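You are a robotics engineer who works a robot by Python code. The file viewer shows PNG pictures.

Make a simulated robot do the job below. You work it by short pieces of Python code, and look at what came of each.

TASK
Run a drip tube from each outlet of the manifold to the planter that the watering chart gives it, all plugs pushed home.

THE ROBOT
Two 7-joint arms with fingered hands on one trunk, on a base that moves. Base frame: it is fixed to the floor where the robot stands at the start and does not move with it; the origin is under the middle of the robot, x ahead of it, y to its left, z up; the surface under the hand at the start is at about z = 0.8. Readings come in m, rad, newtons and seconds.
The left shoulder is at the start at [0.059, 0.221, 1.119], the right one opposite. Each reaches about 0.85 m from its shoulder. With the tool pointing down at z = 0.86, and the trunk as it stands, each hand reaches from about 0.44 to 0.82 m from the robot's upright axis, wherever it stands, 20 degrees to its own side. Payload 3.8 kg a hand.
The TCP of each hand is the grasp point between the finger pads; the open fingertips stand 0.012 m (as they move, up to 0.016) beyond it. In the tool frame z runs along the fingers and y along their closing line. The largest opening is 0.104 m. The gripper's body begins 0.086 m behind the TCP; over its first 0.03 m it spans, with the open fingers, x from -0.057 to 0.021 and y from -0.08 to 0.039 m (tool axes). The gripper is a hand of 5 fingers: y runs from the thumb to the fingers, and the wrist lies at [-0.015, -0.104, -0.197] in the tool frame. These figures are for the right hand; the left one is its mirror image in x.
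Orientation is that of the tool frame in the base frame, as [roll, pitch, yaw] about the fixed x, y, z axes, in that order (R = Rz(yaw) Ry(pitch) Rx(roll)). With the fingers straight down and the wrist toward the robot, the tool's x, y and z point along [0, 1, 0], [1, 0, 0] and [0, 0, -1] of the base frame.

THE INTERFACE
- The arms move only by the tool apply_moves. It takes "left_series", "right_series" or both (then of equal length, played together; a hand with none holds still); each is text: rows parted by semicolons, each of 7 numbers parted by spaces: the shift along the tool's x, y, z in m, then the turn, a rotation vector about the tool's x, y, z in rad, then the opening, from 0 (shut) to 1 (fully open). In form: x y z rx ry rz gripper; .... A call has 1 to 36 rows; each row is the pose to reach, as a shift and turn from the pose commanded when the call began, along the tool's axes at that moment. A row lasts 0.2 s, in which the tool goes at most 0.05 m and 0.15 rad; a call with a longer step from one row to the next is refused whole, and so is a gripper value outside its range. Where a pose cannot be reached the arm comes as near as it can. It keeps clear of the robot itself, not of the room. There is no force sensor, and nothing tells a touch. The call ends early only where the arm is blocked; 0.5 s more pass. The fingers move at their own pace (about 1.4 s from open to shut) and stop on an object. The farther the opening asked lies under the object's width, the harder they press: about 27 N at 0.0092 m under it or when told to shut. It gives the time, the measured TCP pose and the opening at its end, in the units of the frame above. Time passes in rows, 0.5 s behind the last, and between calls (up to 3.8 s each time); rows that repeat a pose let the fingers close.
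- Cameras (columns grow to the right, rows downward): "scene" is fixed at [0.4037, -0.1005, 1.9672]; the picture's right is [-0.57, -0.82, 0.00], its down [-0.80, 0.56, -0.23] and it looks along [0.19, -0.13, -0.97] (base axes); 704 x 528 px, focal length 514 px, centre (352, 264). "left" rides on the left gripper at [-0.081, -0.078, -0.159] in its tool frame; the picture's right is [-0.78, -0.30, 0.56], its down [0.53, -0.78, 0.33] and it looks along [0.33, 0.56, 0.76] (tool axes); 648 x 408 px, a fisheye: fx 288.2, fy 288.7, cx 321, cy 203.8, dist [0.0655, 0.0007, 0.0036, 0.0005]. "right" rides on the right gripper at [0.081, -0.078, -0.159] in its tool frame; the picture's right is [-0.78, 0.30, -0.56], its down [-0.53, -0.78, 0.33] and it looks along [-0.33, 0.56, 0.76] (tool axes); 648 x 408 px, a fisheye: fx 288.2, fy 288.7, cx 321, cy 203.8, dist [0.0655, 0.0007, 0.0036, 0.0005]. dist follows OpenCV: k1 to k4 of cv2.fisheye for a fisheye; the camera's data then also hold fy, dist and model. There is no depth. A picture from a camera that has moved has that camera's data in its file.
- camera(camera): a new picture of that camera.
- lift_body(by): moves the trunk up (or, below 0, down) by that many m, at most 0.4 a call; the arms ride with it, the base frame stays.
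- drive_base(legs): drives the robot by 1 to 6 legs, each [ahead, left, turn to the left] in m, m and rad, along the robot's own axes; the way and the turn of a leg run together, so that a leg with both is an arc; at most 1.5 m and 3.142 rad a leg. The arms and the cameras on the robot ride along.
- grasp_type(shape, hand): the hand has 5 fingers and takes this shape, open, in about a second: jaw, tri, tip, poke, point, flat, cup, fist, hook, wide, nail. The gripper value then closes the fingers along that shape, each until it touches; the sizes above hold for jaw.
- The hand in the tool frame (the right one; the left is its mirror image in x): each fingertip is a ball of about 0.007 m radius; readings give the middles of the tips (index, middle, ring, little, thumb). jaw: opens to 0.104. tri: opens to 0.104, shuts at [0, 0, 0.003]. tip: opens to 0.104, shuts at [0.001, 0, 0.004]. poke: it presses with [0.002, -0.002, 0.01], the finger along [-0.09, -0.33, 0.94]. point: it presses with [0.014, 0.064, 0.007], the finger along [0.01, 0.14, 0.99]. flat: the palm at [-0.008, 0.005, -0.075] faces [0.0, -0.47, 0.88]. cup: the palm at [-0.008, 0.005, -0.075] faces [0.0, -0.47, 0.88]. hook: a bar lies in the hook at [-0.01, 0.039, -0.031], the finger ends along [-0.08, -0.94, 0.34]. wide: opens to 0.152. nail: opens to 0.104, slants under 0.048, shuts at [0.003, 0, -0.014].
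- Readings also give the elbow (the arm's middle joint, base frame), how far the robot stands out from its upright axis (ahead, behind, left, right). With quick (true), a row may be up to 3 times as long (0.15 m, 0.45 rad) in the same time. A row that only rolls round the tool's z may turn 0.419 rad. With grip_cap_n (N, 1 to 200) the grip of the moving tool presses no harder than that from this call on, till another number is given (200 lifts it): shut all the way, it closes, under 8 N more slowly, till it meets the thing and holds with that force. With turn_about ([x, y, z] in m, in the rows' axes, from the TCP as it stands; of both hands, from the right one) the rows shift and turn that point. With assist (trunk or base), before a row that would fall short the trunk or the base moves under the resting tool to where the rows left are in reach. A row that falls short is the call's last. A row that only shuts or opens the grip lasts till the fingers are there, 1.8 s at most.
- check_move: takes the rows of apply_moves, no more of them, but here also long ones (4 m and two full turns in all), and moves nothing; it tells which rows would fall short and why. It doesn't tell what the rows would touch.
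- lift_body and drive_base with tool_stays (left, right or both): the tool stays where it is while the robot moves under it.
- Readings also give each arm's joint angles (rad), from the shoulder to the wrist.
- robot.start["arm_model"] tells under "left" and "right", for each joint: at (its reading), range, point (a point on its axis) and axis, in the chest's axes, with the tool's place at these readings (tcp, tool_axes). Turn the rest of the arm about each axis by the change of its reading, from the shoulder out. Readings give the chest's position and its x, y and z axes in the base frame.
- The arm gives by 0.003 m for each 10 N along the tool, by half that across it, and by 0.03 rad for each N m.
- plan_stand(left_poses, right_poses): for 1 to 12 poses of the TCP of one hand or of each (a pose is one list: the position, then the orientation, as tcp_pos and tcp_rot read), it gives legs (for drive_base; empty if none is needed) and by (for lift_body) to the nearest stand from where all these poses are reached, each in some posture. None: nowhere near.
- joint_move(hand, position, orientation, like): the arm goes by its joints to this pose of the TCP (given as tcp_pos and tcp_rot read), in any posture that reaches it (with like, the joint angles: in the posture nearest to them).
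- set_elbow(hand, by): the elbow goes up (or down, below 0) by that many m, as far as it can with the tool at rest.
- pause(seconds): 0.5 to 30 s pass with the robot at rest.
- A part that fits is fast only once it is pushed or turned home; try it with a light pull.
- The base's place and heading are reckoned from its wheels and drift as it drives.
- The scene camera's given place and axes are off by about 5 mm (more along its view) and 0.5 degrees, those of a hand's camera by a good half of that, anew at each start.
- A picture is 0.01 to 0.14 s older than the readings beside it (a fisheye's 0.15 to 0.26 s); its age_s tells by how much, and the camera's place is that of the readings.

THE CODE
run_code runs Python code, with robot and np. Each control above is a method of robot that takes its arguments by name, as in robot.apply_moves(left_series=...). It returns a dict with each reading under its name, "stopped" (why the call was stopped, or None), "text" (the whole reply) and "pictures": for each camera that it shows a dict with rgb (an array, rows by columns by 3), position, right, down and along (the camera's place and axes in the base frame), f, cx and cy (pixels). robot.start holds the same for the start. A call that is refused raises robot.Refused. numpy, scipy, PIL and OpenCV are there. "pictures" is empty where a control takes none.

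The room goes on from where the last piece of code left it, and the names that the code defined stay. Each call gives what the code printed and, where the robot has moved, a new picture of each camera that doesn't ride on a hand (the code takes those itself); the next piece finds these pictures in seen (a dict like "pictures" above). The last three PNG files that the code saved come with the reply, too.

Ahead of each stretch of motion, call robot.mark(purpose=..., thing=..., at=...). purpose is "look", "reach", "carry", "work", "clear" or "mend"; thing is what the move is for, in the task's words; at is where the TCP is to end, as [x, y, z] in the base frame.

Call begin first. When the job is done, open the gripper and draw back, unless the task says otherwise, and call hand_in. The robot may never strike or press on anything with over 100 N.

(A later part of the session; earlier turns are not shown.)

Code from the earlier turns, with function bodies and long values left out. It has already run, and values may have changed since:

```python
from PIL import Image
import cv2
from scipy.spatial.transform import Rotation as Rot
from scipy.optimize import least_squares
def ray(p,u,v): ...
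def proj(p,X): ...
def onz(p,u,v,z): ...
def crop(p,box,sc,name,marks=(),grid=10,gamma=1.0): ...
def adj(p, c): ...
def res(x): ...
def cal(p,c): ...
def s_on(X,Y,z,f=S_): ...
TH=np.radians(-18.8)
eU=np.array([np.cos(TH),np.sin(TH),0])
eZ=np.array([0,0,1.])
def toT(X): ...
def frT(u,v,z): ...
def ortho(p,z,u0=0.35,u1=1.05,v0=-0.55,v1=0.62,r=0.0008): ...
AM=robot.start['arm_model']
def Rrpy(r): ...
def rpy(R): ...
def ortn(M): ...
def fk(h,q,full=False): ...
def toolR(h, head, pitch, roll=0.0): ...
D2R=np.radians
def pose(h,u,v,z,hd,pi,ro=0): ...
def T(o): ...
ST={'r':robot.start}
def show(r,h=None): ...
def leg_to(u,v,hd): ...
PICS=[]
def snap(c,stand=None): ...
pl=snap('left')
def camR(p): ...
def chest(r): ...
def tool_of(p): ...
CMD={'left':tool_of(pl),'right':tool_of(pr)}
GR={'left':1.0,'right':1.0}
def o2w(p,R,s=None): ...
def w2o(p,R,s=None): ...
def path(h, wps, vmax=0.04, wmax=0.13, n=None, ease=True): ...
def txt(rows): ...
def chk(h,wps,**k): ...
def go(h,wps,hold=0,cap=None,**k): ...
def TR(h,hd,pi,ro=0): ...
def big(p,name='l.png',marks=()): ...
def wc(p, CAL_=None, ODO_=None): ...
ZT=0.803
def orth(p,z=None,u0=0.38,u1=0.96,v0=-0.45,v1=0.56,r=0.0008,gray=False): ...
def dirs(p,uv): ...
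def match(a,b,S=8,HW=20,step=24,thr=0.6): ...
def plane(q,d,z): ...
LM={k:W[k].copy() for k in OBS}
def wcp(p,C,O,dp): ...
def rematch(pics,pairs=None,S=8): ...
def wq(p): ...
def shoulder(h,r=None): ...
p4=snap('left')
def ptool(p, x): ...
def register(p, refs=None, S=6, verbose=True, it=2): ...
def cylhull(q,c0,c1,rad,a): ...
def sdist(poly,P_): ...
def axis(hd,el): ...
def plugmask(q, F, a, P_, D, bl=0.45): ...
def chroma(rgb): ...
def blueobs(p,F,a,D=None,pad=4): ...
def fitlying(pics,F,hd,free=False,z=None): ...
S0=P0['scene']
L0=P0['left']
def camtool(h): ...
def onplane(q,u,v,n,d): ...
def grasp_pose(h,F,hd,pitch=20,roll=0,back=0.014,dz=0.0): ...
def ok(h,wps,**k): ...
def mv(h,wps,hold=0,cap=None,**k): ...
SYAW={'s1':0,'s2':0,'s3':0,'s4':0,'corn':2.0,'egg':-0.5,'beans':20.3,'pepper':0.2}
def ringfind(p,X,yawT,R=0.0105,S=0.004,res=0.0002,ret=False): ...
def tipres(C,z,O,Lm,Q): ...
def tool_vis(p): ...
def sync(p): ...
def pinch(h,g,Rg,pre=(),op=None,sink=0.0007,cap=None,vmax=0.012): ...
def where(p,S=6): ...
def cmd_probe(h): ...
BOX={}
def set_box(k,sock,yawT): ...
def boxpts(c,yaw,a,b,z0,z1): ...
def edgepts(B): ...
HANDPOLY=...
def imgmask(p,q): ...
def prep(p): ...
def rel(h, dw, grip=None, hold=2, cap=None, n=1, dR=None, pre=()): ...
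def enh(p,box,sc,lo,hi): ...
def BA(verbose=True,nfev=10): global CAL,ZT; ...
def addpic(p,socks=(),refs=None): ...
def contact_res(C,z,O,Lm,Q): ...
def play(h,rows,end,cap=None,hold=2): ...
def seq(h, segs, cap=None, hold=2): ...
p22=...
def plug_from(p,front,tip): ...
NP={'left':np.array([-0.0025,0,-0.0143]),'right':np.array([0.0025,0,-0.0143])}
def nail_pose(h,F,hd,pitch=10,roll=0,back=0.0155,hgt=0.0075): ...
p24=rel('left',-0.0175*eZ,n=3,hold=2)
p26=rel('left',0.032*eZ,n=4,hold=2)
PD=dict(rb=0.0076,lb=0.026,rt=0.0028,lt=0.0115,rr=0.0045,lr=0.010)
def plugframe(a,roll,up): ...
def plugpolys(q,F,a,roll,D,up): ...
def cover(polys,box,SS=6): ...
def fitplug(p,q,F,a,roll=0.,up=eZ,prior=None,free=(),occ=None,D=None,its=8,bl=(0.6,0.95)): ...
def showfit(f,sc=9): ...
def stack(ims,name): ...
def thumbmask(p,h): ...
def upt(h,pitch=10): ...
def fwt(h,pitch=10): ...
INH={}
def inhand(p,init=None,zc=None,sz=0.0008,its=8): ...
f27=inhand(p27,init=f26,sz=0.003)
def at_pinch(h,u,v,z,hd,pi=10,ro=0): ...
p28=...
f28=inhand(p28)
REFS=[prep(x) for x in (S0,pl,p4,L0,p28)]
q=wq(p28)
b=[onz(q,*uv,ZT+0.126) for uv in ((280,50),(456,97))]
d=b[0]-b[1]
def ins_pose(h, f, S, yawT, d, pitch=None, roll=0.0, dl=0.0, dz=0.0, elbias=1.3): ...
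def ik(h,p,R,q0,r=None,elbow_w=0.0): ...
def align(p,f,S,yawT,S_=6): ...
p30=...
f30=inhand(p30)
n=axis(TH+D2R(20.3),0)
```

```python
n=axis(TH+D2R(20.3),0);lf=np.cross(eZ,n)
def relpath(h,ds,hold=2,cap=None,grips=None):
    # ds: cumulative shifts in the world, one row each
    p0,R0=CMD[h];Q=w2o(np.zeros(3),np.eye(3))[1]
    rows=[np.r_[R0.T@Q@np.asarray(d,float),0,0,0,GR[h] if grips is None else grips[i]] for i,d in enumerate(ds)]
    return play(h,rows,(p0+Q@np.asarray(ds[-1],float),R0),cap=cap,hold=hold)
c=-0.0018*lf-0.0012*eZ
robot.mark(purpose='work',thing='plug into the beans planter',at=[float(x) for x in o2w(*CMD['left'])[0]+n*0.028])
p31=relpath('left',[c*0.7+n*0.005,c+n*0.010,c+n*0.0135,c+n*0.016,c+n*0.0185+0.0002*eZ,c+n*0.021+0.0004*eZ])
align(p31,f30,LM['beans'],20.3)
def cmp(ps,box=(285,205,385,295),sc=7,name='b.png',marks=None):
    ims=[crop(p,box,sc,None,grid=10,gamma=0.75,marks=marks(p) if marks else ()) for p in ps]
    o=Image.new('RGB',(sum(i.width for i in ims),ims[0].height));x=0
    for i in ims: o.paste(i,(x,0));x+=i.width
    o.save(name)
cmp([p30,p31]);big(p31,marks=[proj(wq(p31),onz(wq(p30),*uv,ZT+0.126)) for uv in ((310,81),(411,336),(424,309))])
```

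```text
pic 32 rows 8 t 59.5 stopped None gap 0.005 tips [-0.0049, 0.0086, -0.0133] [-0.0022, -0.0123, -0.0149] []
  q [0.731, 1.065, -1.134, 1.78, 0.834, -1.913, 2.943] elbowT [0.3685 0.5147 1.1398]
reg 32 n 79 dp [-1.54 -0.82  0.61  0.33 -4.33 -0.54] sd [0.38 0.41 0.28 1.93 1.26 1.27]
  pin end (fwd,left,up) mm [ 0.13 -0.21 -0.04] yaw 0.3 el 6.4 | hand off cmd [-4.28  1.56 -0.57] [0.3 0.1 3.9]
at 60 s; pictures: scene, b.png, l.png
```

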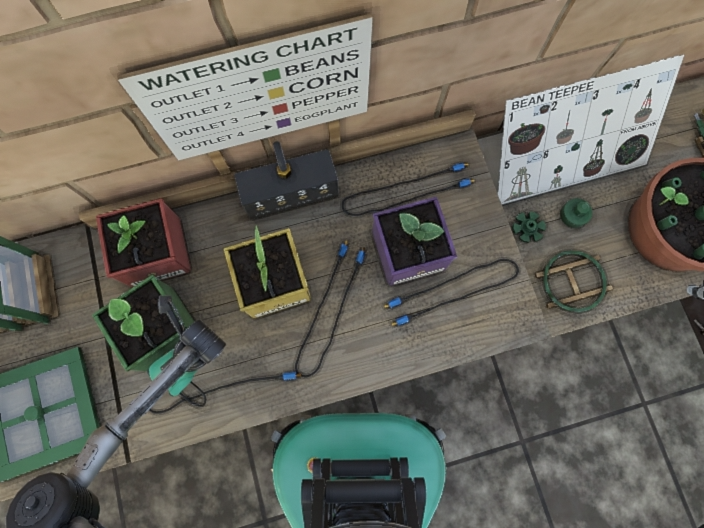

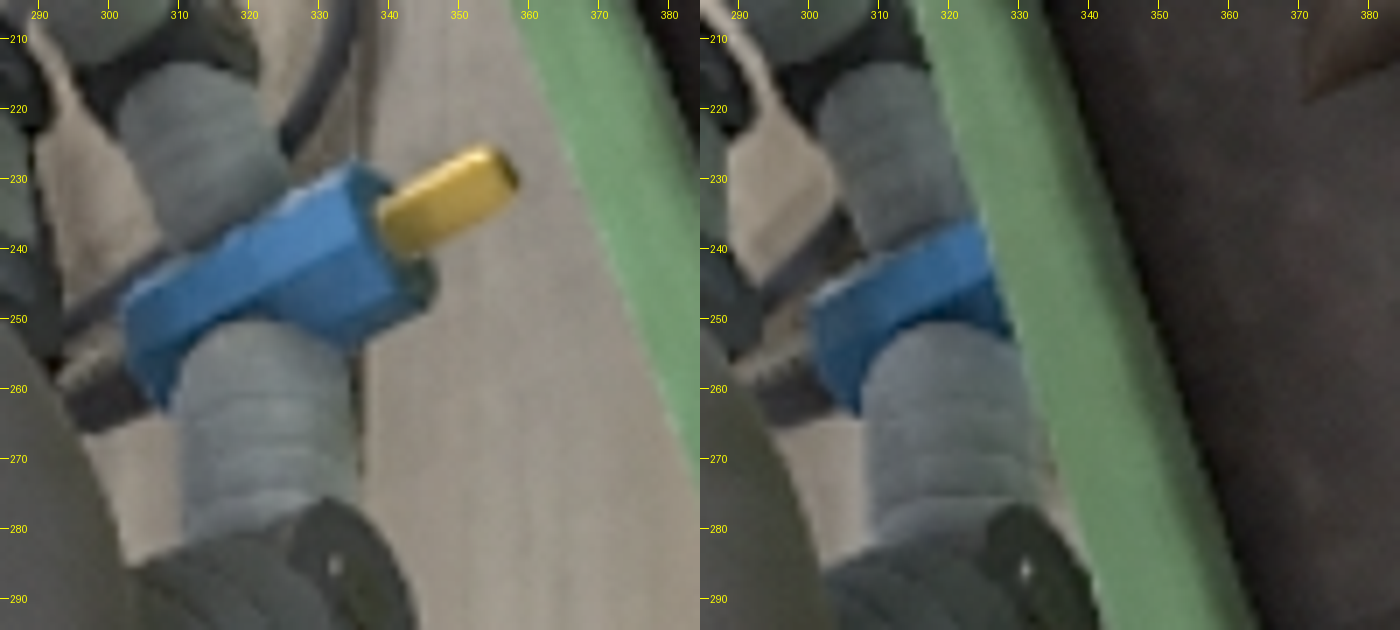

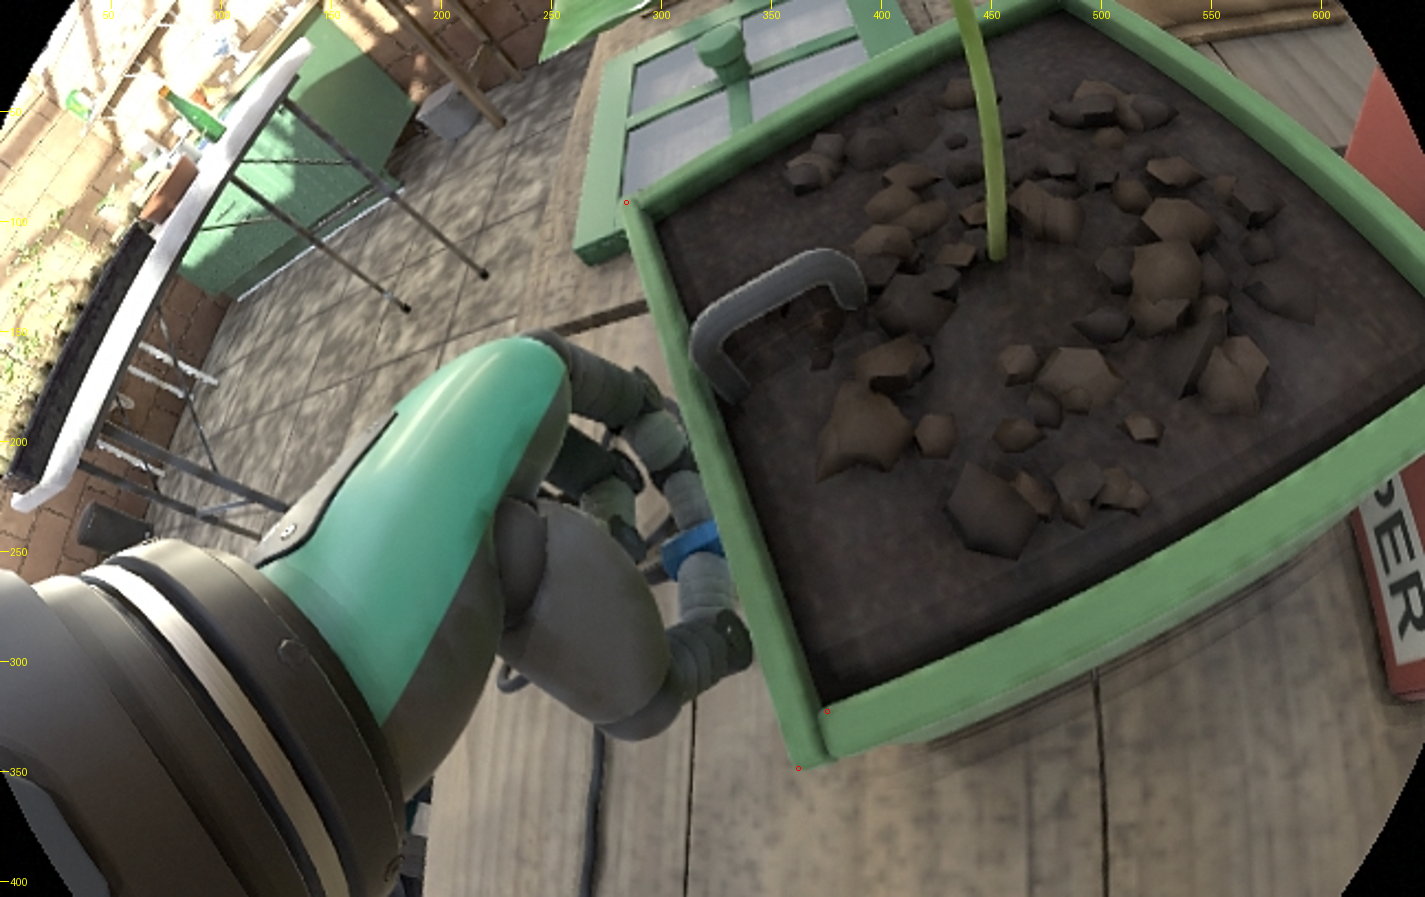

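```python
B=np.stack([n,lf,eZ]);Q=o2w(np.zeros(3),np.eye(3))[1]
cp=cmd_probe('left').mean(0)
print('probe-CMD',B@Q@(cp-CMD['left'][0])*1000,'read-probe',B@Q@(np.array(ST['r']['left_tcp_pos'])-cp)*1000,'cam-probe',B@Q@(tool_of(p31)[0]-cp)*1000)
print('moved: read',B@Q@(np.array(p31['read']['left_tcp_pos'])-p30['read']['left_tcp_pos'])*1000,'vis',B@(tool_vis(p31)[0]-tool_vis(p30)[0])*1000)
print(p30['read']['left_fingertips'],p31['read']['left_fingertips'],p30['read']['chest position'],p31['read']['chest position'])
print(p31['read']['text'][-900:])
s=snap('scene');crop(s,(100,270,260,430),8,'a.png',grid=20,gamma=0.75)
```

```text
probe-CMD [ 2.0825  0.1577 -1.186 ] read-probe [-3.1243 -0.2178  0.4176] cam-probe [-4.5758 -0.2761 -0.2769]
moved: read [17.0645 -1.422  -1.    ] vis [15.95   -1.3958 -2.2073]
[[-0.0049, 0.0086, -0.0133], [0.0085, -0.0021, -0.0589], [0.0257, -0.0039, -0.0658], [0.0371, -0.0062, -0.0708], [-0.0032, -0.0125, -0.0147]] [[-0.0049, 0.0086, -0.0133], [0.0085, -0.0021, -0.0589], [0.0257, -0.0039, -0.0658], [0.0371, -0.0062, -0.0708], [-0.0022, -0.0123, -0.0149]] [0.1269, 0.068, 1.2596] [0.1263, 0.0688, 1.2594]
, -0.0039, -0.0658], [0.0371, -0.0062, -0.0708], [-0.0022, -0.0123, -0.0149]]
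left_joint angles: [0.731, 1.065, -1.134, 1.78, 0.834, -1.913, 2.943]
left_elbow: [0.5147, 0.3685, 1.1398]
right_tcp_pos: [0.2033, -0.5335, 1.2671]
right_tcp_rot: [-3.141, -0.001, 0.984]
right_finger_gap: 0.1035
right_shape: jaw
right_fingertips: [[0.0062, 0.0572, 0.0024], [-0.0114, 0.0594, 0.0038], [-0.0278, 0.0599, -0.0006], [-0.0427, 0.0582, -0.0191], [-0.0002, -0.059, 0.002]]
right_joint angles: [0.527, 1.246, 0.417, 1.883, 1.328, -1.897, 0.178]
right_elbow: [-0.0666, -0.4068, 1.1975]
left joints allow a turn about the tool's z of: [2.443, -0.175]
trunk travel left (down, up): [-0.33, 0.126]
robot x, y, heading: [0.1426, 0.0566, -0.581]
stands out: [0.455, 0.36, 0.537, 0.568]
chest position: [0.1263, 0.0688, 1.2594]
chest axes: [[0.8318, -0.5534, -0.0427], [0.5539, 0.8326, 0.0004], [0.0353, -0.024, 0.9991]]
at 60 s; pictures: scene, a.png
```

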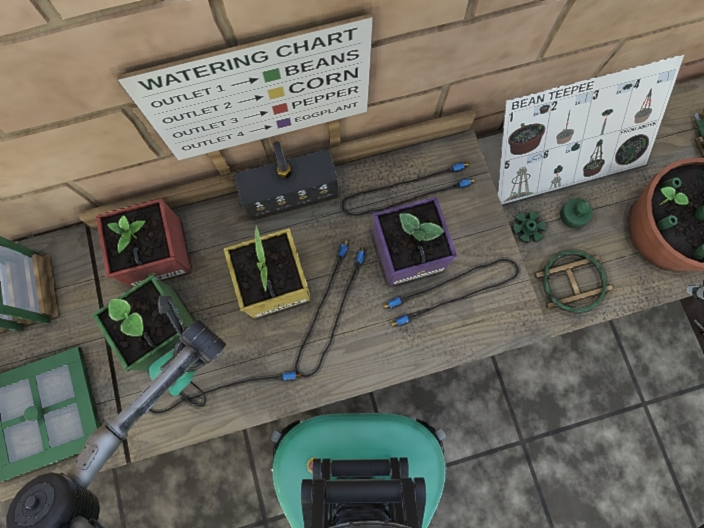

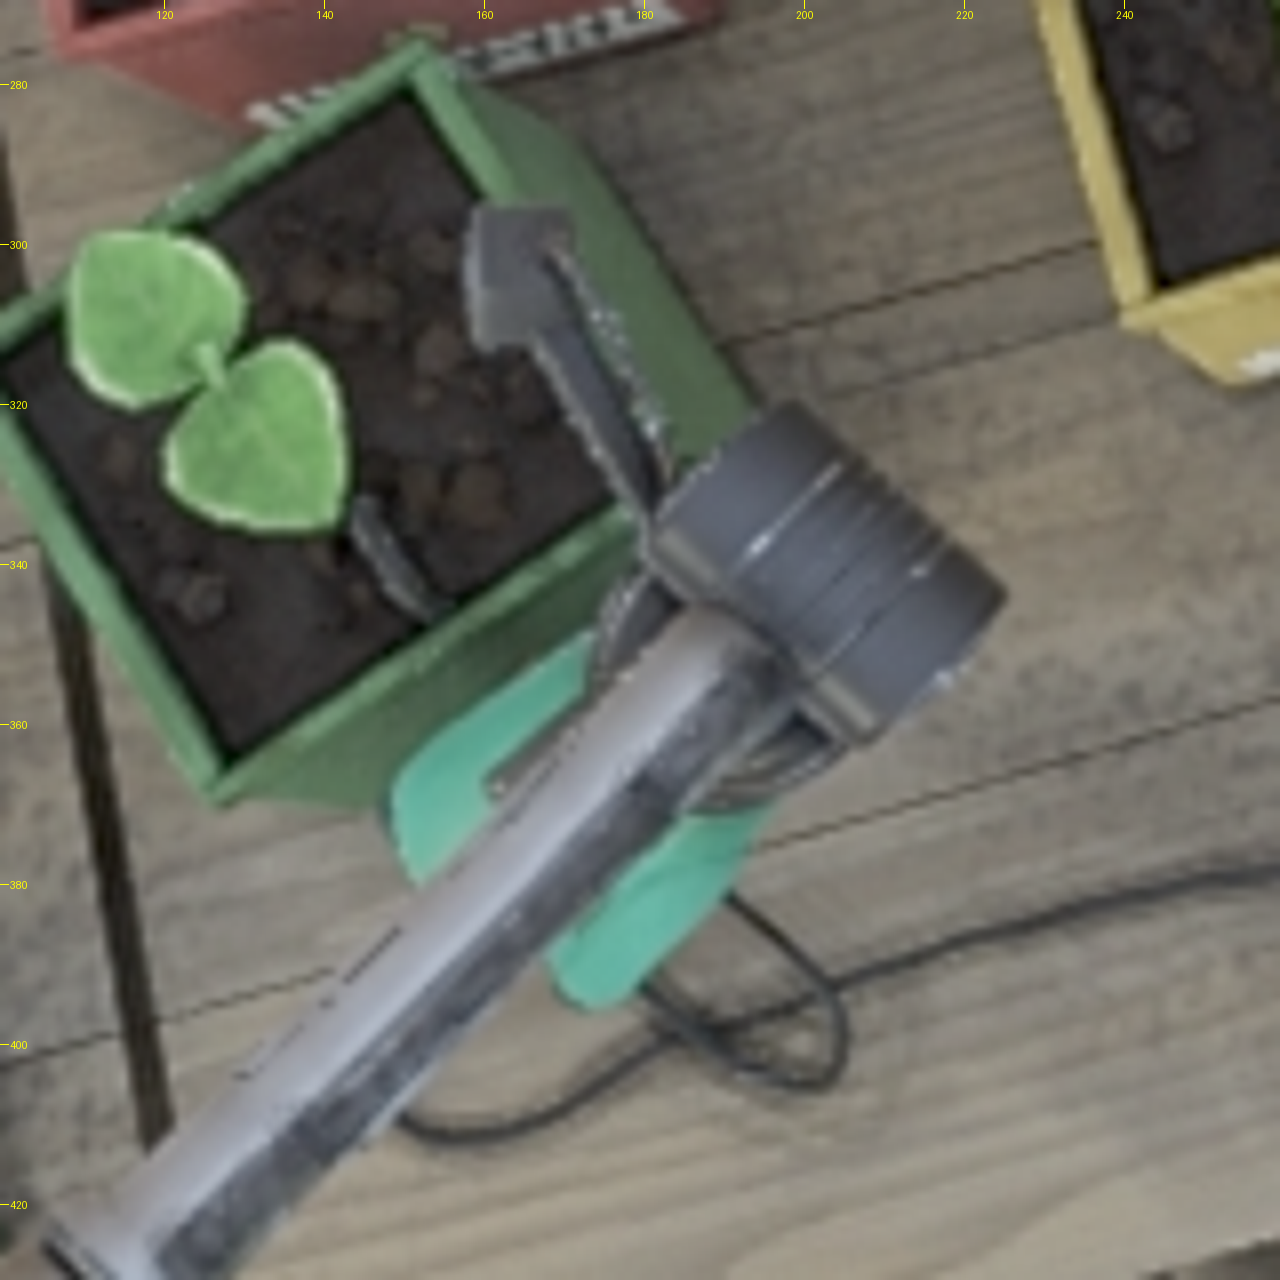

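```python
robot.mark(purpose='mend',thing='plug into the beans planter',at=[float(x) for x in o2w(*CMD['left'])[0]+n*0.007])
p32=relpath('left',[-n*0.003],hold=2);align(p32,f30,LM['beans'],20.3)
print('moved',B@(tool_vis(p32)[0]-tool_vis(p31)[0])*1000)
cmp([p30,p31,p32],box=(285,205,350,295),sc=8)
```

```text
pic 34 rows 3 t 60.2 stopped None gap 0.0054 tips [-0.0043, 0.0098, -0.0136] [-0.0029, -0.0122, -0.0146] []
  q [0.73, 1.066, -1.134, 1.785, 0.834, -1.913, 2.946] elbowT [0.3683 0.5159 1.1402]
reg 34 n 80 dp [-1.96  0.41  0.67  0.02 -1.34  0.78] sd [0.38 0.4  0.28 1.92 1.24 1.24]
  pin end (fwd,left,up) mm [ 0.17 -1.08 -0.02] yaw 0.2 el 6.5 | hand off cmd [-1.21  0.73 -0.58] [ 0.7 -1.2  2.8]
moved [ 0.0671 -0.8341 -0.0079]
at 60 s; pictures: scene, b.png
```

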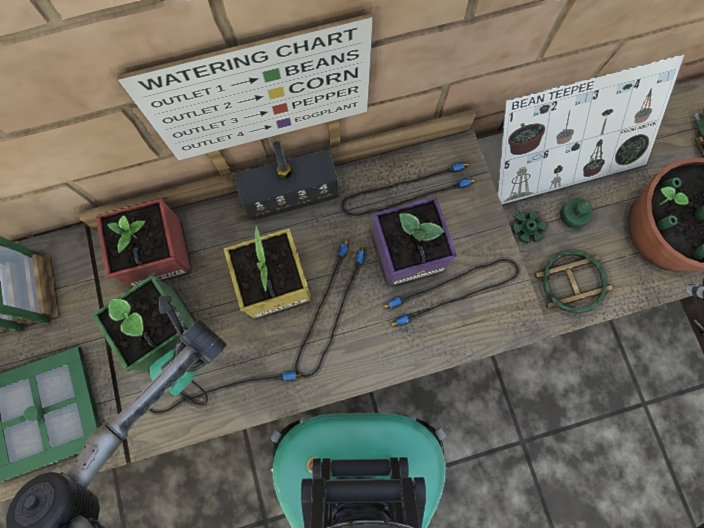

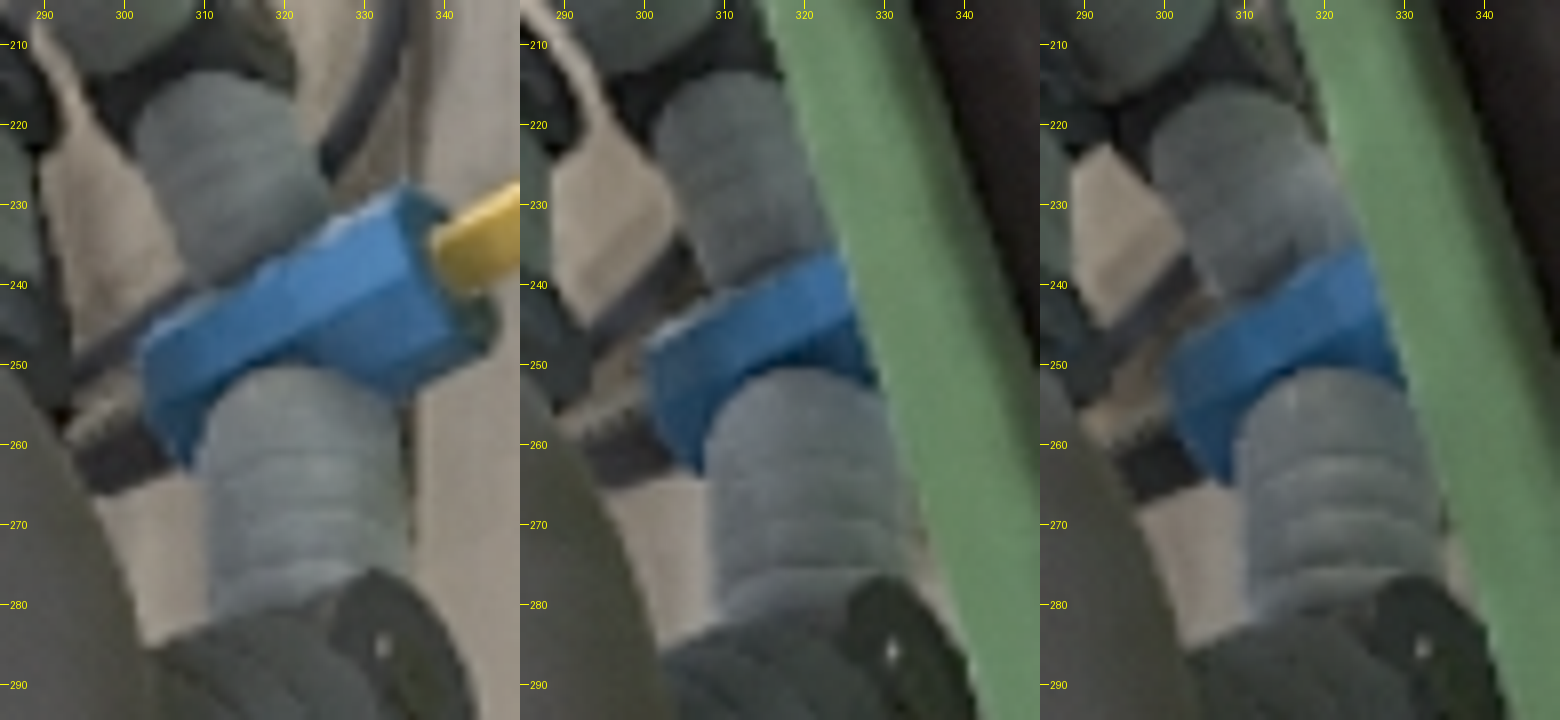

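```python
p33=relpath('left',[-n*0.006,-n*0.012+0.001*eZ,-n*0.016+0.0012*eZ],hold=3)
f33=inhand(p33);align(p33,f33,LM['beans'],20.3)
p33b=snap('left');f33b=inhand(p33b)
stack([showfit(f33),showfit(f30)],'a.png')
```

```text
pic 35 rows 6 t 61.5 stopped None gap 0.0054 tips [-0.0043, 0.0098, -0.0136] [-0.0032, -0.0122, -0.0143] []
  q [0.707, 1.087, -1.129, 1.845, 0.843, -1.927, 2.988] elbowT [0.3579 0.5194 1.1396]
  inhand 35: pinch->axis(l,u) [-2.8  0.1] back 17.8 yaw 3.9 el 6.7 roll -4 tip(f,l,u) [28.8 -0.8  3.4] cost 0.341
reg 35 n 74 dp [-2.07 -0.55  0.04  0.9  -1.06  1.56] sd [0.4  0.39 0.26 1.77 1.3  1.23]
  pin end (fwd,left,up) mm [-15.6    3.47   0.95] yaw 5.9 el 4.7 | hand off cmd [-0.68  2.64 -0.02] [ 0.9 -1.1  5.3]
  inhand 36: pinch->axis(l,u) [-2.3 -0.8] back 17.4 yaw 4.3 el 6.0 roll -3 tip(f,l,u) [28.6 -0.2  2.1] cost 0.315
at 62 s; pictures: scene, a.png
```

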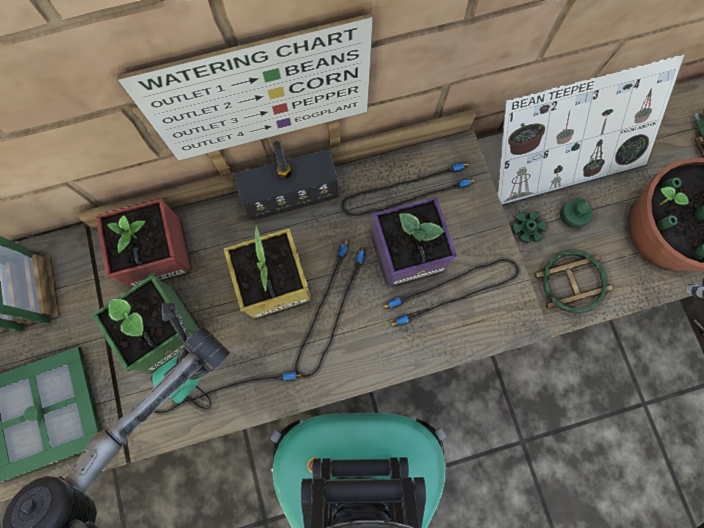

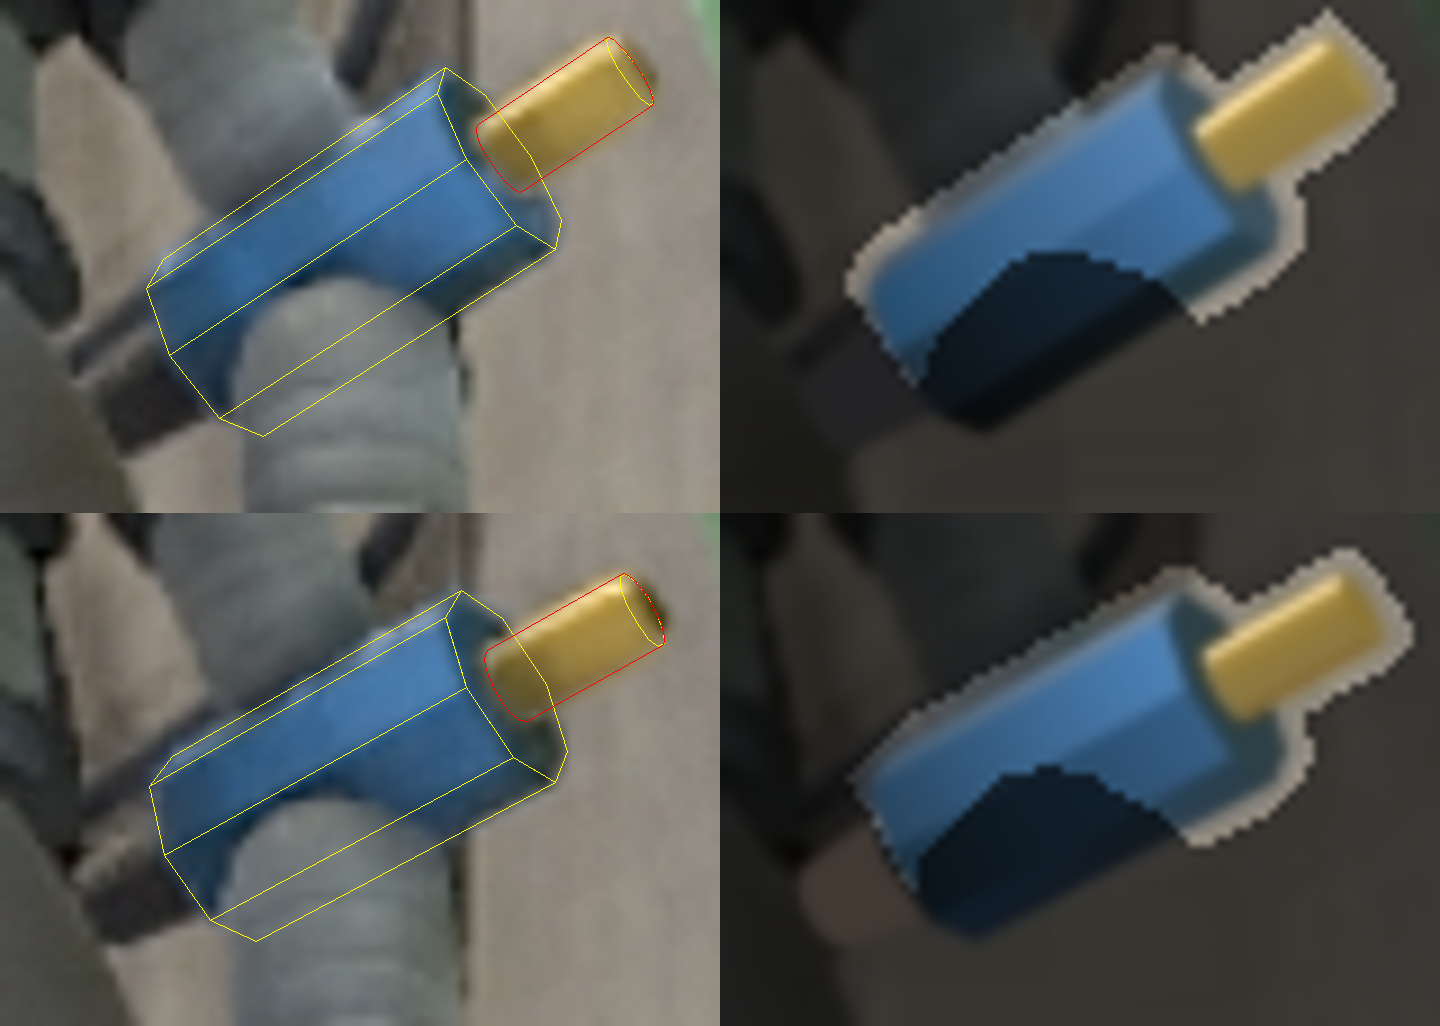

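```python
def avgpic(h,n=4):
    ps=[snap(h) for i in range(n)];p=dict(ps[0]);p['rgb']=np.mean([x['rgb'].astype(np.float32) for x in ps],0).round().astype(np.uint8);PICS[p['id']]=p;return p
pa=avgpic('left',5);fa=inhand(pa,init=f33b,zc=NP['left']@upt('left')-0.0005,sz=0.0005,its=12);fa=inhand(pa,init=fa,zc=NP['left']@upt('left')-0.0005,sz=0.0005)
def debias(f,h,deg=1.3):
    # the fit reads the tilt a little high: move the pin's end along the line of sight
    g=dict(f);C=camtool(h)['position'];d=f['tip']-C;d/=np.linalg.norm(d);L=(f['back']+PD['lt'])*np.sin(D2R(deg))
    g['tip']=f['tip']+d*L/abs(d@upt(h));return g
fb=debias(fa,'left');INH['left']=fa
REFS.append(prep(p30));sync(p33)
p34=seq('left',[([ins_pose('left',fb,LM['beans'],20.3,0.012,7),ins_pose('left',fb,LM['beans'],20.3,0.005,7)],dict(n=5))],hold=2)
align(p34,fb,LM['beans'],20.3);cmp([p33,p34],box=(285,205,375,295),sc=8)
```

```text
inhand 37: pinch->axis(l,u) [-2.8  0.1] back 17.9 yaw 3.8 el 7.0 roll -3 tip(f,l,u) [28.9 -0.9  3.6] cost 0.300
  inhand 37: pinch->axis(l,u) [-2.6 -0.2] back 17.9 yaw 3.4 el 7.3 roll -3 tip(f,l,u) [28.9 -0.9  3.5] cost 0.299
pic 42 rows 7 t 63.0 stopped None gap 0.0054 tips [-0.0043, 0.0098, -0.0136] [-0.0032, -0.0122, -0.0143] []
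  q [0.723, 1.094, -1.141, 1.834, 0.81, -1.894, 2.875] elbowT [0.3611 0.5202 1.1438]
reg 42 n 106 dp [-2.11  0.05  0.09 -0.41 -3.14  0.25] sd [0.33 0.4  0.27 1.87 1.2  1.13]
  pin end (fwd,left,up) mm [-5.35 -0.4  -0.19] yaw -0.1 el 4.1 | hand off cmd [-0.4  -0.36 -0.09] [-1.7  3.5 -2.2]
at 63 s; pictures: scene, b.png
```

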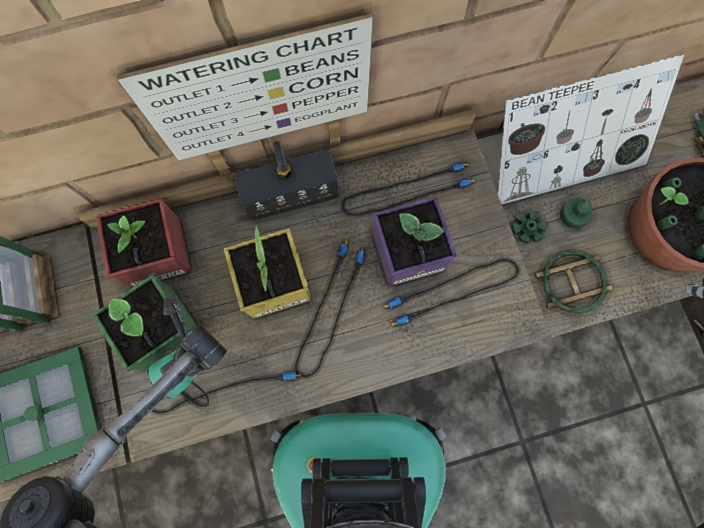

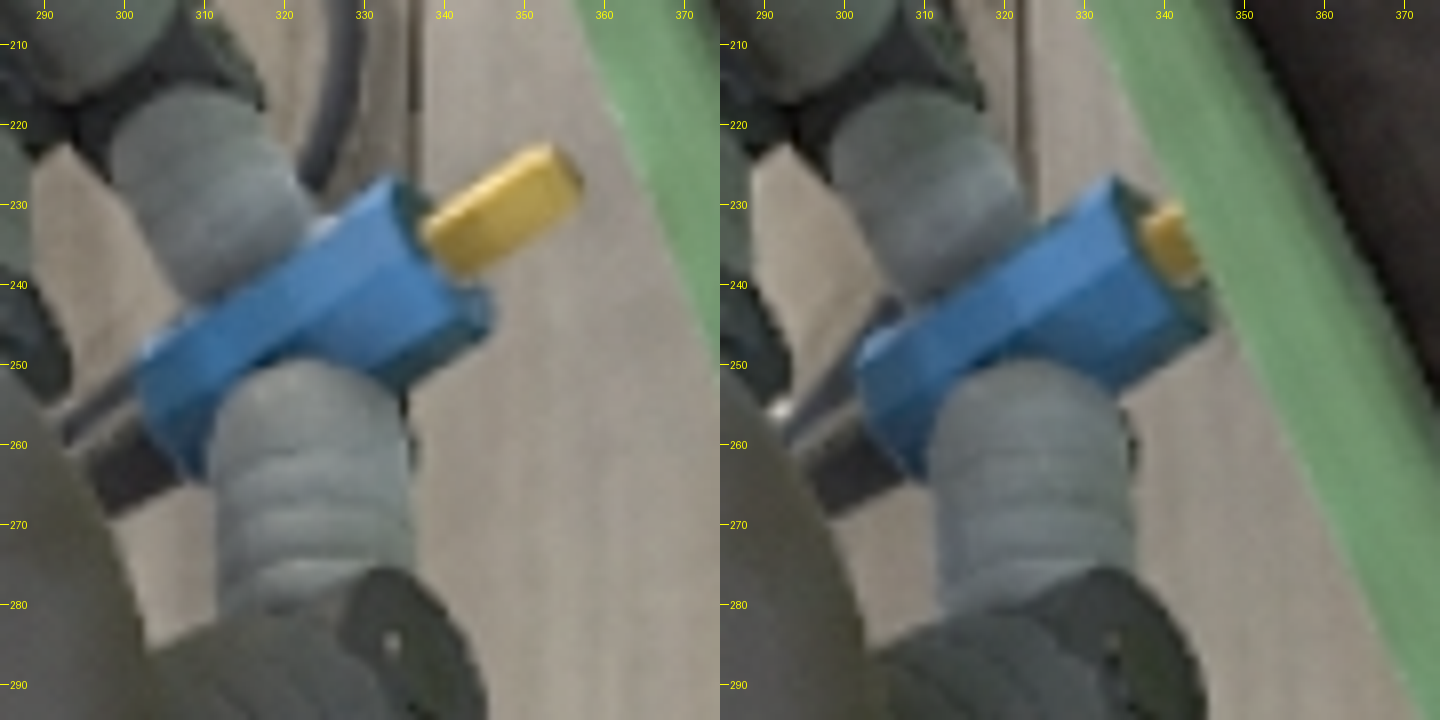

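```python
robot.mark(purpose='work',thing='plug into the beans planter',at=[float(x) for x in o2w(*CMD['left'])[0]+n*0.017])
c=0.0003*lf+0.0003*eZ
p35=relpath('left',[c+n*0.003,c+n*0.0055,c+n*0.008,c+n*0.0105+0.0002*eZ],hold=2)
align(p35,fb,LM['beans'],20.3);cmp([p34,p35],box=(285,205,375,295),sc=8)
```

```text
pic 43 rows 6 t 64.3 stopped None gap 0.005 tips [-0.0029, 0.0086, -0.0124] [-0.0022, -0.0109, -0.0149] []
  q [0.73, 1.086, -1.14, 1.806, 0.806, -1.89, 2.854] elbowT [0.3598 0.5176 1.1444]
reg 43 n 106 dp [-1.53 -0.17  0.56  0.35 -2.85  0.99] sd [0.33 0.4  0.28 1.89 1.21 1.16]
  pin end (fwd,left,up) mm [ 1.14 -0.17 -0.34] yaw -0.2 el 4.1 | hand off cmd [-4.41 -0.39 -0.73] [ 0.8  3.5 -2.4]
at 64 s; pictures: scene, b.png
```

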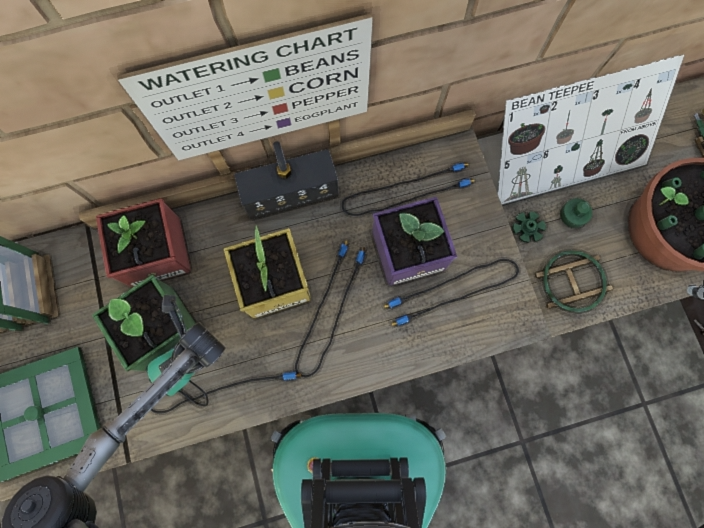

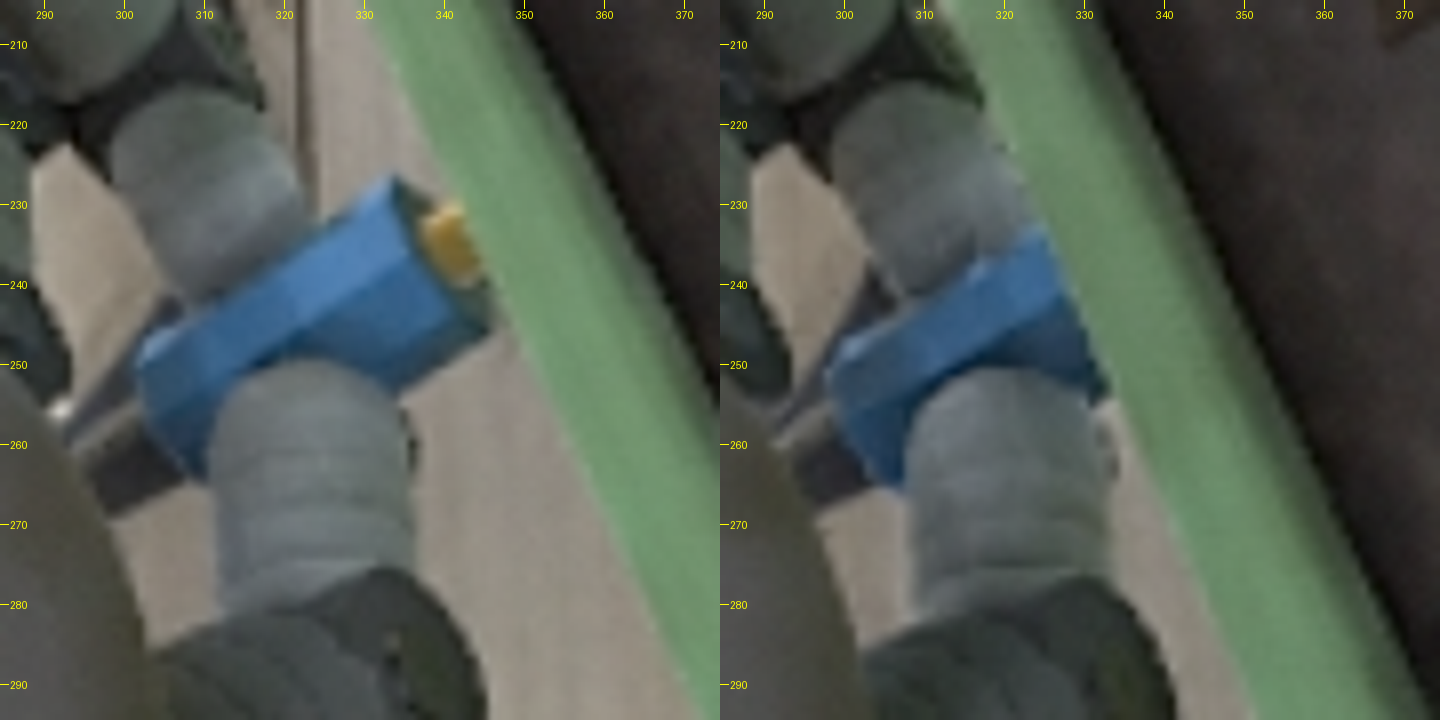

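```python
HS={'open':np.array([[0.006,0.059,0.003,.01],[-0.028,0.06,0,.01],[-0.043,0.057,-0.019,.01],[0,-0.06,0.002,.01],[0.008,0.055,-0.035,.013],[-0.04,0.05,-0.045,.013],[0,-0.05,-0.04,.018]]),
 'nail':np.array([[0.003,0.02,-0.014,.009],[0.003,0.036,-0.024,.01],[0.005,0.048,-0.038,.011],[0.002,-0.02,-0.014,.009],[0.002,-0.046,-0.02,.011],[0.002,-0.05,-0.045,.018],[-0.009,0.002,-0.033,.009],[-0.009,0.03,-0.033,.01],[-0.027,0.028,-0.04,.01],[-0.044,0.024,-0.048,.011],[-0.03,0.0,-0.045,.012]]),
 'body':np.array([[0.011,0.026,-0.072,.013],[-0.015,0.026,-0.075,.014],[-0.044,0.018,-0.078,.014],[0.003,-0.01,-0.095,.02],[-0.037,-0.01,-0.095,.021],[0.0,-0.04,-0.08,.022],[-0.015,-0.055,-0.13,.04],[-0.015,-0.08,-0.165,.042],[-0.015,-0.104,-0.197,.055],[0.081,-0.082,-0.168,.026],[0.045,-0.08,-0.165,.015]])}
def spheres(h,p,R,shape,q=None,r=None):
    S_=np.vstack([HS[shape],HS['body']]).copy()
    if h=='left': S_[:,0]*=-1
    out=np.c_[p+S_[:,:3]@R.T,S_[:,3]]
    if q is not None:
        c,Rc=chest(r or ST['r']);c,Rc=o2w(c,Rc);ps=fk(h,q,True)[2]@Rc.T+c
        out=np.vstack([out,[np.r_[ps[3]*(1-t)+ps[5]*t,0.06 if t<0.15 else 0.04] for t in np.linspace(0,0.85,7)]])
    return out
def boxdist(X,c,yaw,a,b,z0,z1):
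    n_=axis(yaw,0);d=X-c;loc=np.stack([np.abs(d@n_)-a,np.abs(d@np.cross(eZ,n_))-b,np.abs(X[:,2]-(z0+z1)/2)-(z1-z0)/2],1)
    return np.linalg.norm(loc.clip(0),axis=1)+loc.max(1).clip(None,0)
PLANT={'corn':(0.065,0.025,1.025),'beans':(0.045,0.045,1.01),'egg':(0.05,0.06,0.975),'pepper':(0.045,0.045,1.0)}
def clearance(S_,skip=()):
    X=S_[:,:3];o={}
    for k,(c,y) in BOX.items():
        o[k]=np.minimum(boxdist(X,c,y,0.064,0.067,ZT,ZT+0.12),boxdist(X,c,y,0.0685,0.0715,ZT+0.112,ZT+0.126))-S_[:,3]
        a,b,t=PLANT[k];o[k+'_plant']=boxdist(X,c,y,a,b,ZT+0.12,t)-S_[:,3]
    o['manifold']=boxdist(X,frT(0.8955,0.0523,0),TH,0.037,0.11,ZT,ZT+0.097)-S_[:,3]
    o['pipe']=boxdist(X,frT(0.93,0.052,0),TH,0.035,0.014,ZT,0.96)-S_[:,3]
    o['wall']=0.94-X@eU-S_[:,3];o['table']=np.where(X@eU>0.36,X[:,2]-ZT-S_[:,3],1)
    return {k:v for k,v in o.items() if k not in skip}
def clr(h,p,R,shape='nail',q=None,lim=0.02):
    o=clearance(spheres(h,p,R,shape,q));return {k:(round(float(v.min())*1000,1),int(v.argmin())) for k,v in o.items() if v.min()<lim}
for k in('corn','egg','beans'): set_box(k,LM[k],SYAW[k])
SL=spheres('left',*tool_vis(p35),'nail',ST['r']['left_joint angles']);print(clr('left',*tool_vis(p35)))
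CR=camtool('right');S=LM['beans'];rng=np.random.default_rng(0);cands=[]
pr0,Rr0=o2w(np.array(ST['r']['right_tcp_pos']),Rrpy(ST['r']['right_tcp_rot']));q0=ST['r']['right_joint angles']
hp=HANDPOLY.copy();hp[:,0]=642-hp[:,0]
for i in range(60000):
    al,ep,ds=D2R(rng.uniform(11,19)),D2R(rng.uniform(12,33)),rng.uniform(0.2,0.36)
    dv=-lf*np.cos(al)*np.cos(ep)-n*np.sin(al)*np.cos(ep)+eZ*np.sin(ep);C=S+dv*ds
    uv=(rng.uniform(50,590),rng.uniform(25,380))
    if np.hypot(uv[0]-321,uv[1]-204)>290 or cv2.pointPolygonTest(hp.astype(np.float32),uv,True)>-20: continue
    dt=ray(CR,*uv)[1];R=(Rot.from_rotvec(-dv*rng.uniform(-np.pi,np.pi))*Rot.align_vectors([-dv],[dt])[0]).as_matrix();p_=C-R@CR['position']
    S_=spheres('right',p_,R,'open');cl=min(v.min() for v in clearance(S_).values())
    if cl<0.02: continue
    dl=(np.linalg.norm(S_[:,None,:3]-SL[None,:,:3],axis=2)-S_[:,None,3]-SL[None,:,3]).min()
    if dl<0.035: continue
    ang_=Rot.from_matrix(Rr0.T@R).magnitude();cands.append((ds+0.06*ang_+0.15*ep,ds,np.degrees(al),np.degrees(ep),np.degrees(ang_),uv,cl,dl,p_,R))
cands.sort(key=lambda c:c[0]);good=[]
for c in cands[:25]:
    q,e=ik('right',c[8],c[9],q0)
    print(np.round(c[1:5],2),np.round(c[5]),np.round(c[6:8],3),toT(c[8]),'z',np.round(toT(c[9][:,2]),2),'y',np.round(toT(c[9][:,1]),2),np.round(q,1),round(e,2))
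```

```text
{'beans': (6.9, 11), 'beans_plant': (15.8, 20)}
[  0.33  17.39  18.77 104.85] [172. 154.] [0.021 0.061] [0.4972 0.2185 0.9021] z [-0.31  0.94  0.11] y [ 0.12  0.16 -0.98] [ 0.4 -0.3 -0.4  1.2  1.  -1.6  1.4] 0.0
[ 0.33 18.97 21.99 93.57] [135.  37.] [0.02  0.128] [0.4541 0.1619 0.9024] z [-0.7   0.72  0.05] y [ 0.2   0.26 -0.94] [ 0.5 -0.2 -0.5  1.1  1.  -1.8  1. ] 0.0
[  0.34  11.16  19.03 100.16] [155. 122.] [0.023 0.078] [0.5048 0.1846 0.9038] z [-0.53  0.84  0.12] y [ 0.12  0.21 -0.97] [ 0.6 -0.3 -0.4  0.8  1.  -1.7  1.1] 0.0
[  0.34  15.52  18.13 101.05] [83. 66.] [0.023 0.119] [0.4578 0.1441 0.9134] z [-0.65  0.75  0.13] y [-0.04  0.14 -0.99] [ 0.6 -0.2 -0.4  1.   1.  -2.   1.2] 0.0
[ 0.34 18.59 22.17 91.76] [ 68. 137.] [0.028 0.108] [0.4613 0.1563 0.9016] z [-0.52  0.84 -0.11] y [ 0.07 -0.09 -0.99] [ 0.5 -0.2 -0.5  1.3  0.9 -1.9  1.5] 0.0
[  0.34  13.14  18.73 101.13] [ 77. 271.] [0.022 0.076] [0.4945 0.1648 0.8917] z [-0.34  0.91 -0.25] y [-0.22 -0.34 -0.92] [ 0.6 -0.3 -0.5  1.1  0.7 -1.9  1.9] 0.0
[ 0.34 11.74 22.24 93.64] [124. 203.] [0.022 0.067] [0.5166 0.1799 0.8962] z [-0.38  0.91 -0.14] y [ 0.09 -0.12 -0.99] [ 0.5 -0.3 -0.5  1.1  0.8 -1.7  1.5] 0.0
[ 0.35 17.57 20.3  93.88] [ 74. 147.] [0.024 0.107] [0.4683 0.1547 0.8973] z [-0.5   0.86 -0.08] y [ 0.06 -0.06 -1.  ] [ 0.5 -0.2 -0.5  1.2  0.9 -1.8  1.5] 0.0
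[  0.33  17.23  19.85 111.75] [119. 313.] [0.021 0.056] [0.4915 0.1997 0.8934] z [-0.12  0.93 -0.35] y [-0.4  -0.37 -0.84] [ 0.4 -0.3 -0.5  1.2  0.6 -1.9  2.2] 0.0
[ 0.34 16.4  22.07 98.87] [79. 72.] [0.022 0.106] [0.4542 0.1517 0.9288] z [-0.63  0.77  0.07] y [-0.04  0.06 -1.  ] [ 0.5 -0.2 -0.5  1.1  1.  -2.   1.4] 0.0
[  0.33  18.7   20.16 116.47] [195.  68.] [0.022 0.057] [0.4707 0.2171 0.9554] z [-0.37  0.86  0.35] y [-0.03  0.37 -0.93] [ 0.4 -0.3 -0.4  1.2  1.2 -1.7  1.4] 0.0
[ 0.34 18.07 24.58 92.89] [250. 132.] [0.022 0.068] [0.5197 0.2162 0.9071] z [-0.52  0.85  0.05] y [ 0.58  0.4  -0.71] [ 0.5 -0.3 -0.4  1.   1.1 -1.4  0.7] 0.0
[ 0.35 18.61 21.78 94.9 ] [ 73. 219.] [0.023 0.089] [0.4747 0.1655 0.8948] z [-0.34  0.91 -0.23] y [-0.03 -0.26 -0.97] [ 0.4 -0.2 -0.5  1.4  0.8 -1.8  1.8] 0.0
[  0.34  15.04  18.73 115.14] [278. 113.] [0.02  0.042] [0.5187 0.231  0.9413] z [-0.36  0.84  0.4 ] y [ 0.28  0.51 -0.81] [ 0.4 -0.4 -0.3  0.9  1.2 -1.5  1. ] 0.0
[  0.35  16.21  18.27 103.8 ] [201.  30.] [0.022 0.129] [0.4694 0.161  0.9108] z [-0.7   0.67  0.24] y [ 0.19  0.5  -0.84] [ 0.6 -0.3 -0.3  0.8  1.1 -1.8  0.7] 0.0
[  0.34  11.47  18.65 107.55] [80. 71.] [0.025 0.096] [0.4723 0.1432 0.9418] z [-0.63  0.75  0.21] y [-0.2   0.1  -0.97] [ 0.7 -0.2 -0.5  0.8  1.2 -2.   1.4] 0.0
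[  0.35  13.4   19.09 102.74] [ 77. 359.] [0.023 0.087] [0.493  0.1497 0.8852] z [-0.29  0.84 -0.46] y [-0.35 -0.54 -0.77] [ 0.6 -0.3 -0.5  1.1  0.6 -2.   2.1] 0.0
[  0.34  15.98  18.42 109.65] [230. 116.] [0.025 0.061] [0.5062 0.2116 0.9249] z [-0.39  0.88  0.29] y [ 0.23  0.4  -0.89] [ 0.4 -0.3 -0.3  1.   1.1 -1.6  1.1] 0.0
[ 0.35 13.65 20.62 98.54] [102. 149.] [0.033 0.083] [0.4876 0.1637 0.9128] z [-0.48  0.87 -0.01] y [-0.01 -0.02 -1.  ] [ 0.5 -0.2 -0.4  1.1  0.9 -1.8  1.5] 0.0
[  0.34  11.99  22.21 101.08] [ 60. 105.] [0.02  0.087] [0.4718 0.1469 0.9409] z [-0.62  0.79  0.05] y [-0.15 -0.06 -0.99] [ 0.7 -0.2 -0.5  1.   1.1 -2.   1.5] 0.0
[ 0.35 15.82 26.8  79.95] [131.  57.] [0.02  0.133] [0.4893 0.134  0.8985] z [-0.75  0.64 -0.17] y [ 0.38  0.2  -0.9 ] [ 0.6 -0.2 -0.5  1.   0.9 -1.8  0.8] 0.0
[ 0.35 16.88 26.61 82.4 ] [ 69. 260.] [0.02  0.092] [0.501  0.1495 0.8874] z [-0.32  0.84 -0.44] y [ 0.14 -0.42 -0.9 ] [ 0.5 -0.2 -0.6  1.4  0.6 -1.8  1.7] 0.0
[  0.34  12.68  20.22 106.09] [164. 205.] [0.029 0.039] [0.5222 0.2043 0.9108] z [-0.22  0.97 -0.02] y [-0.05 -0.03 -1.  ] [ 0.5 -0.3 -0.4  1.1  0.8 -1.7  1.7] 0.0
[  0.34  14.25  20.47 106.83] [ 74. 332.] [0.025 0.067] [0.4839 0.165  0.9043] z [-0.29  0.87 -0.4 ] y [-0.41 -0.49 -0.77] [ 0.6 -0.3 -0.6  1.1  0.8 -2.   2.2] 0.0
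[  0.34  15.53  21.58 105.93] [238.  92.] [0.026 0.068] [0.4986 0.2086 0.9324] z [-0.5   0.83  0.26] y [ 0.27  0.43 -0.86] [ 0.5 -0.3 -0.3  1.   1.1 -1.6  1. ] 0.0
at 64 s; pictures: none, as the robot has not moved
```

```python
robot.mark(purpose='mend',thing='plug into the beans planter',at=[float(x) for x in o2w(*CMD['left'])[0]])
c=-0.0004*lf+0.0016*eZ
p36=relpath('left',[-n*0.006,-n*0.010+c*0.6,-n*0.0105+c],hold=2)
align(p36,fb,LM['beans'],20.3);cmp([p34,p36],box=(285,205,375,295),sc=8)
```

```text
pic 44 rows 5 t 65.5 stopped None gap 0.0049 tips [-0.0029, 0.0086, -0.0124] [-0.0036, -0.0117, -0.0158] []
  q [0.721, 1.094, -1.134, 1.838, 0.81, -1.901, 2.875] elbowT [0.3631 0.5211 1.1423]
reg 44 n 107 dp [-1.81 -0.7   0.94  2.45  0.31  1.12] sd [0.34 0.4  0.27 1.86 1.2  1.13]
  pin end (fwd,left,up) mm [-4.83 -1.72  1.88] yaw -0.1 el 4.2 | hand off cmd [ 0.14 -1.57 -0.16] [-0.1  2.  -1.9]
at 66 s; pictures: scene, b.png
```

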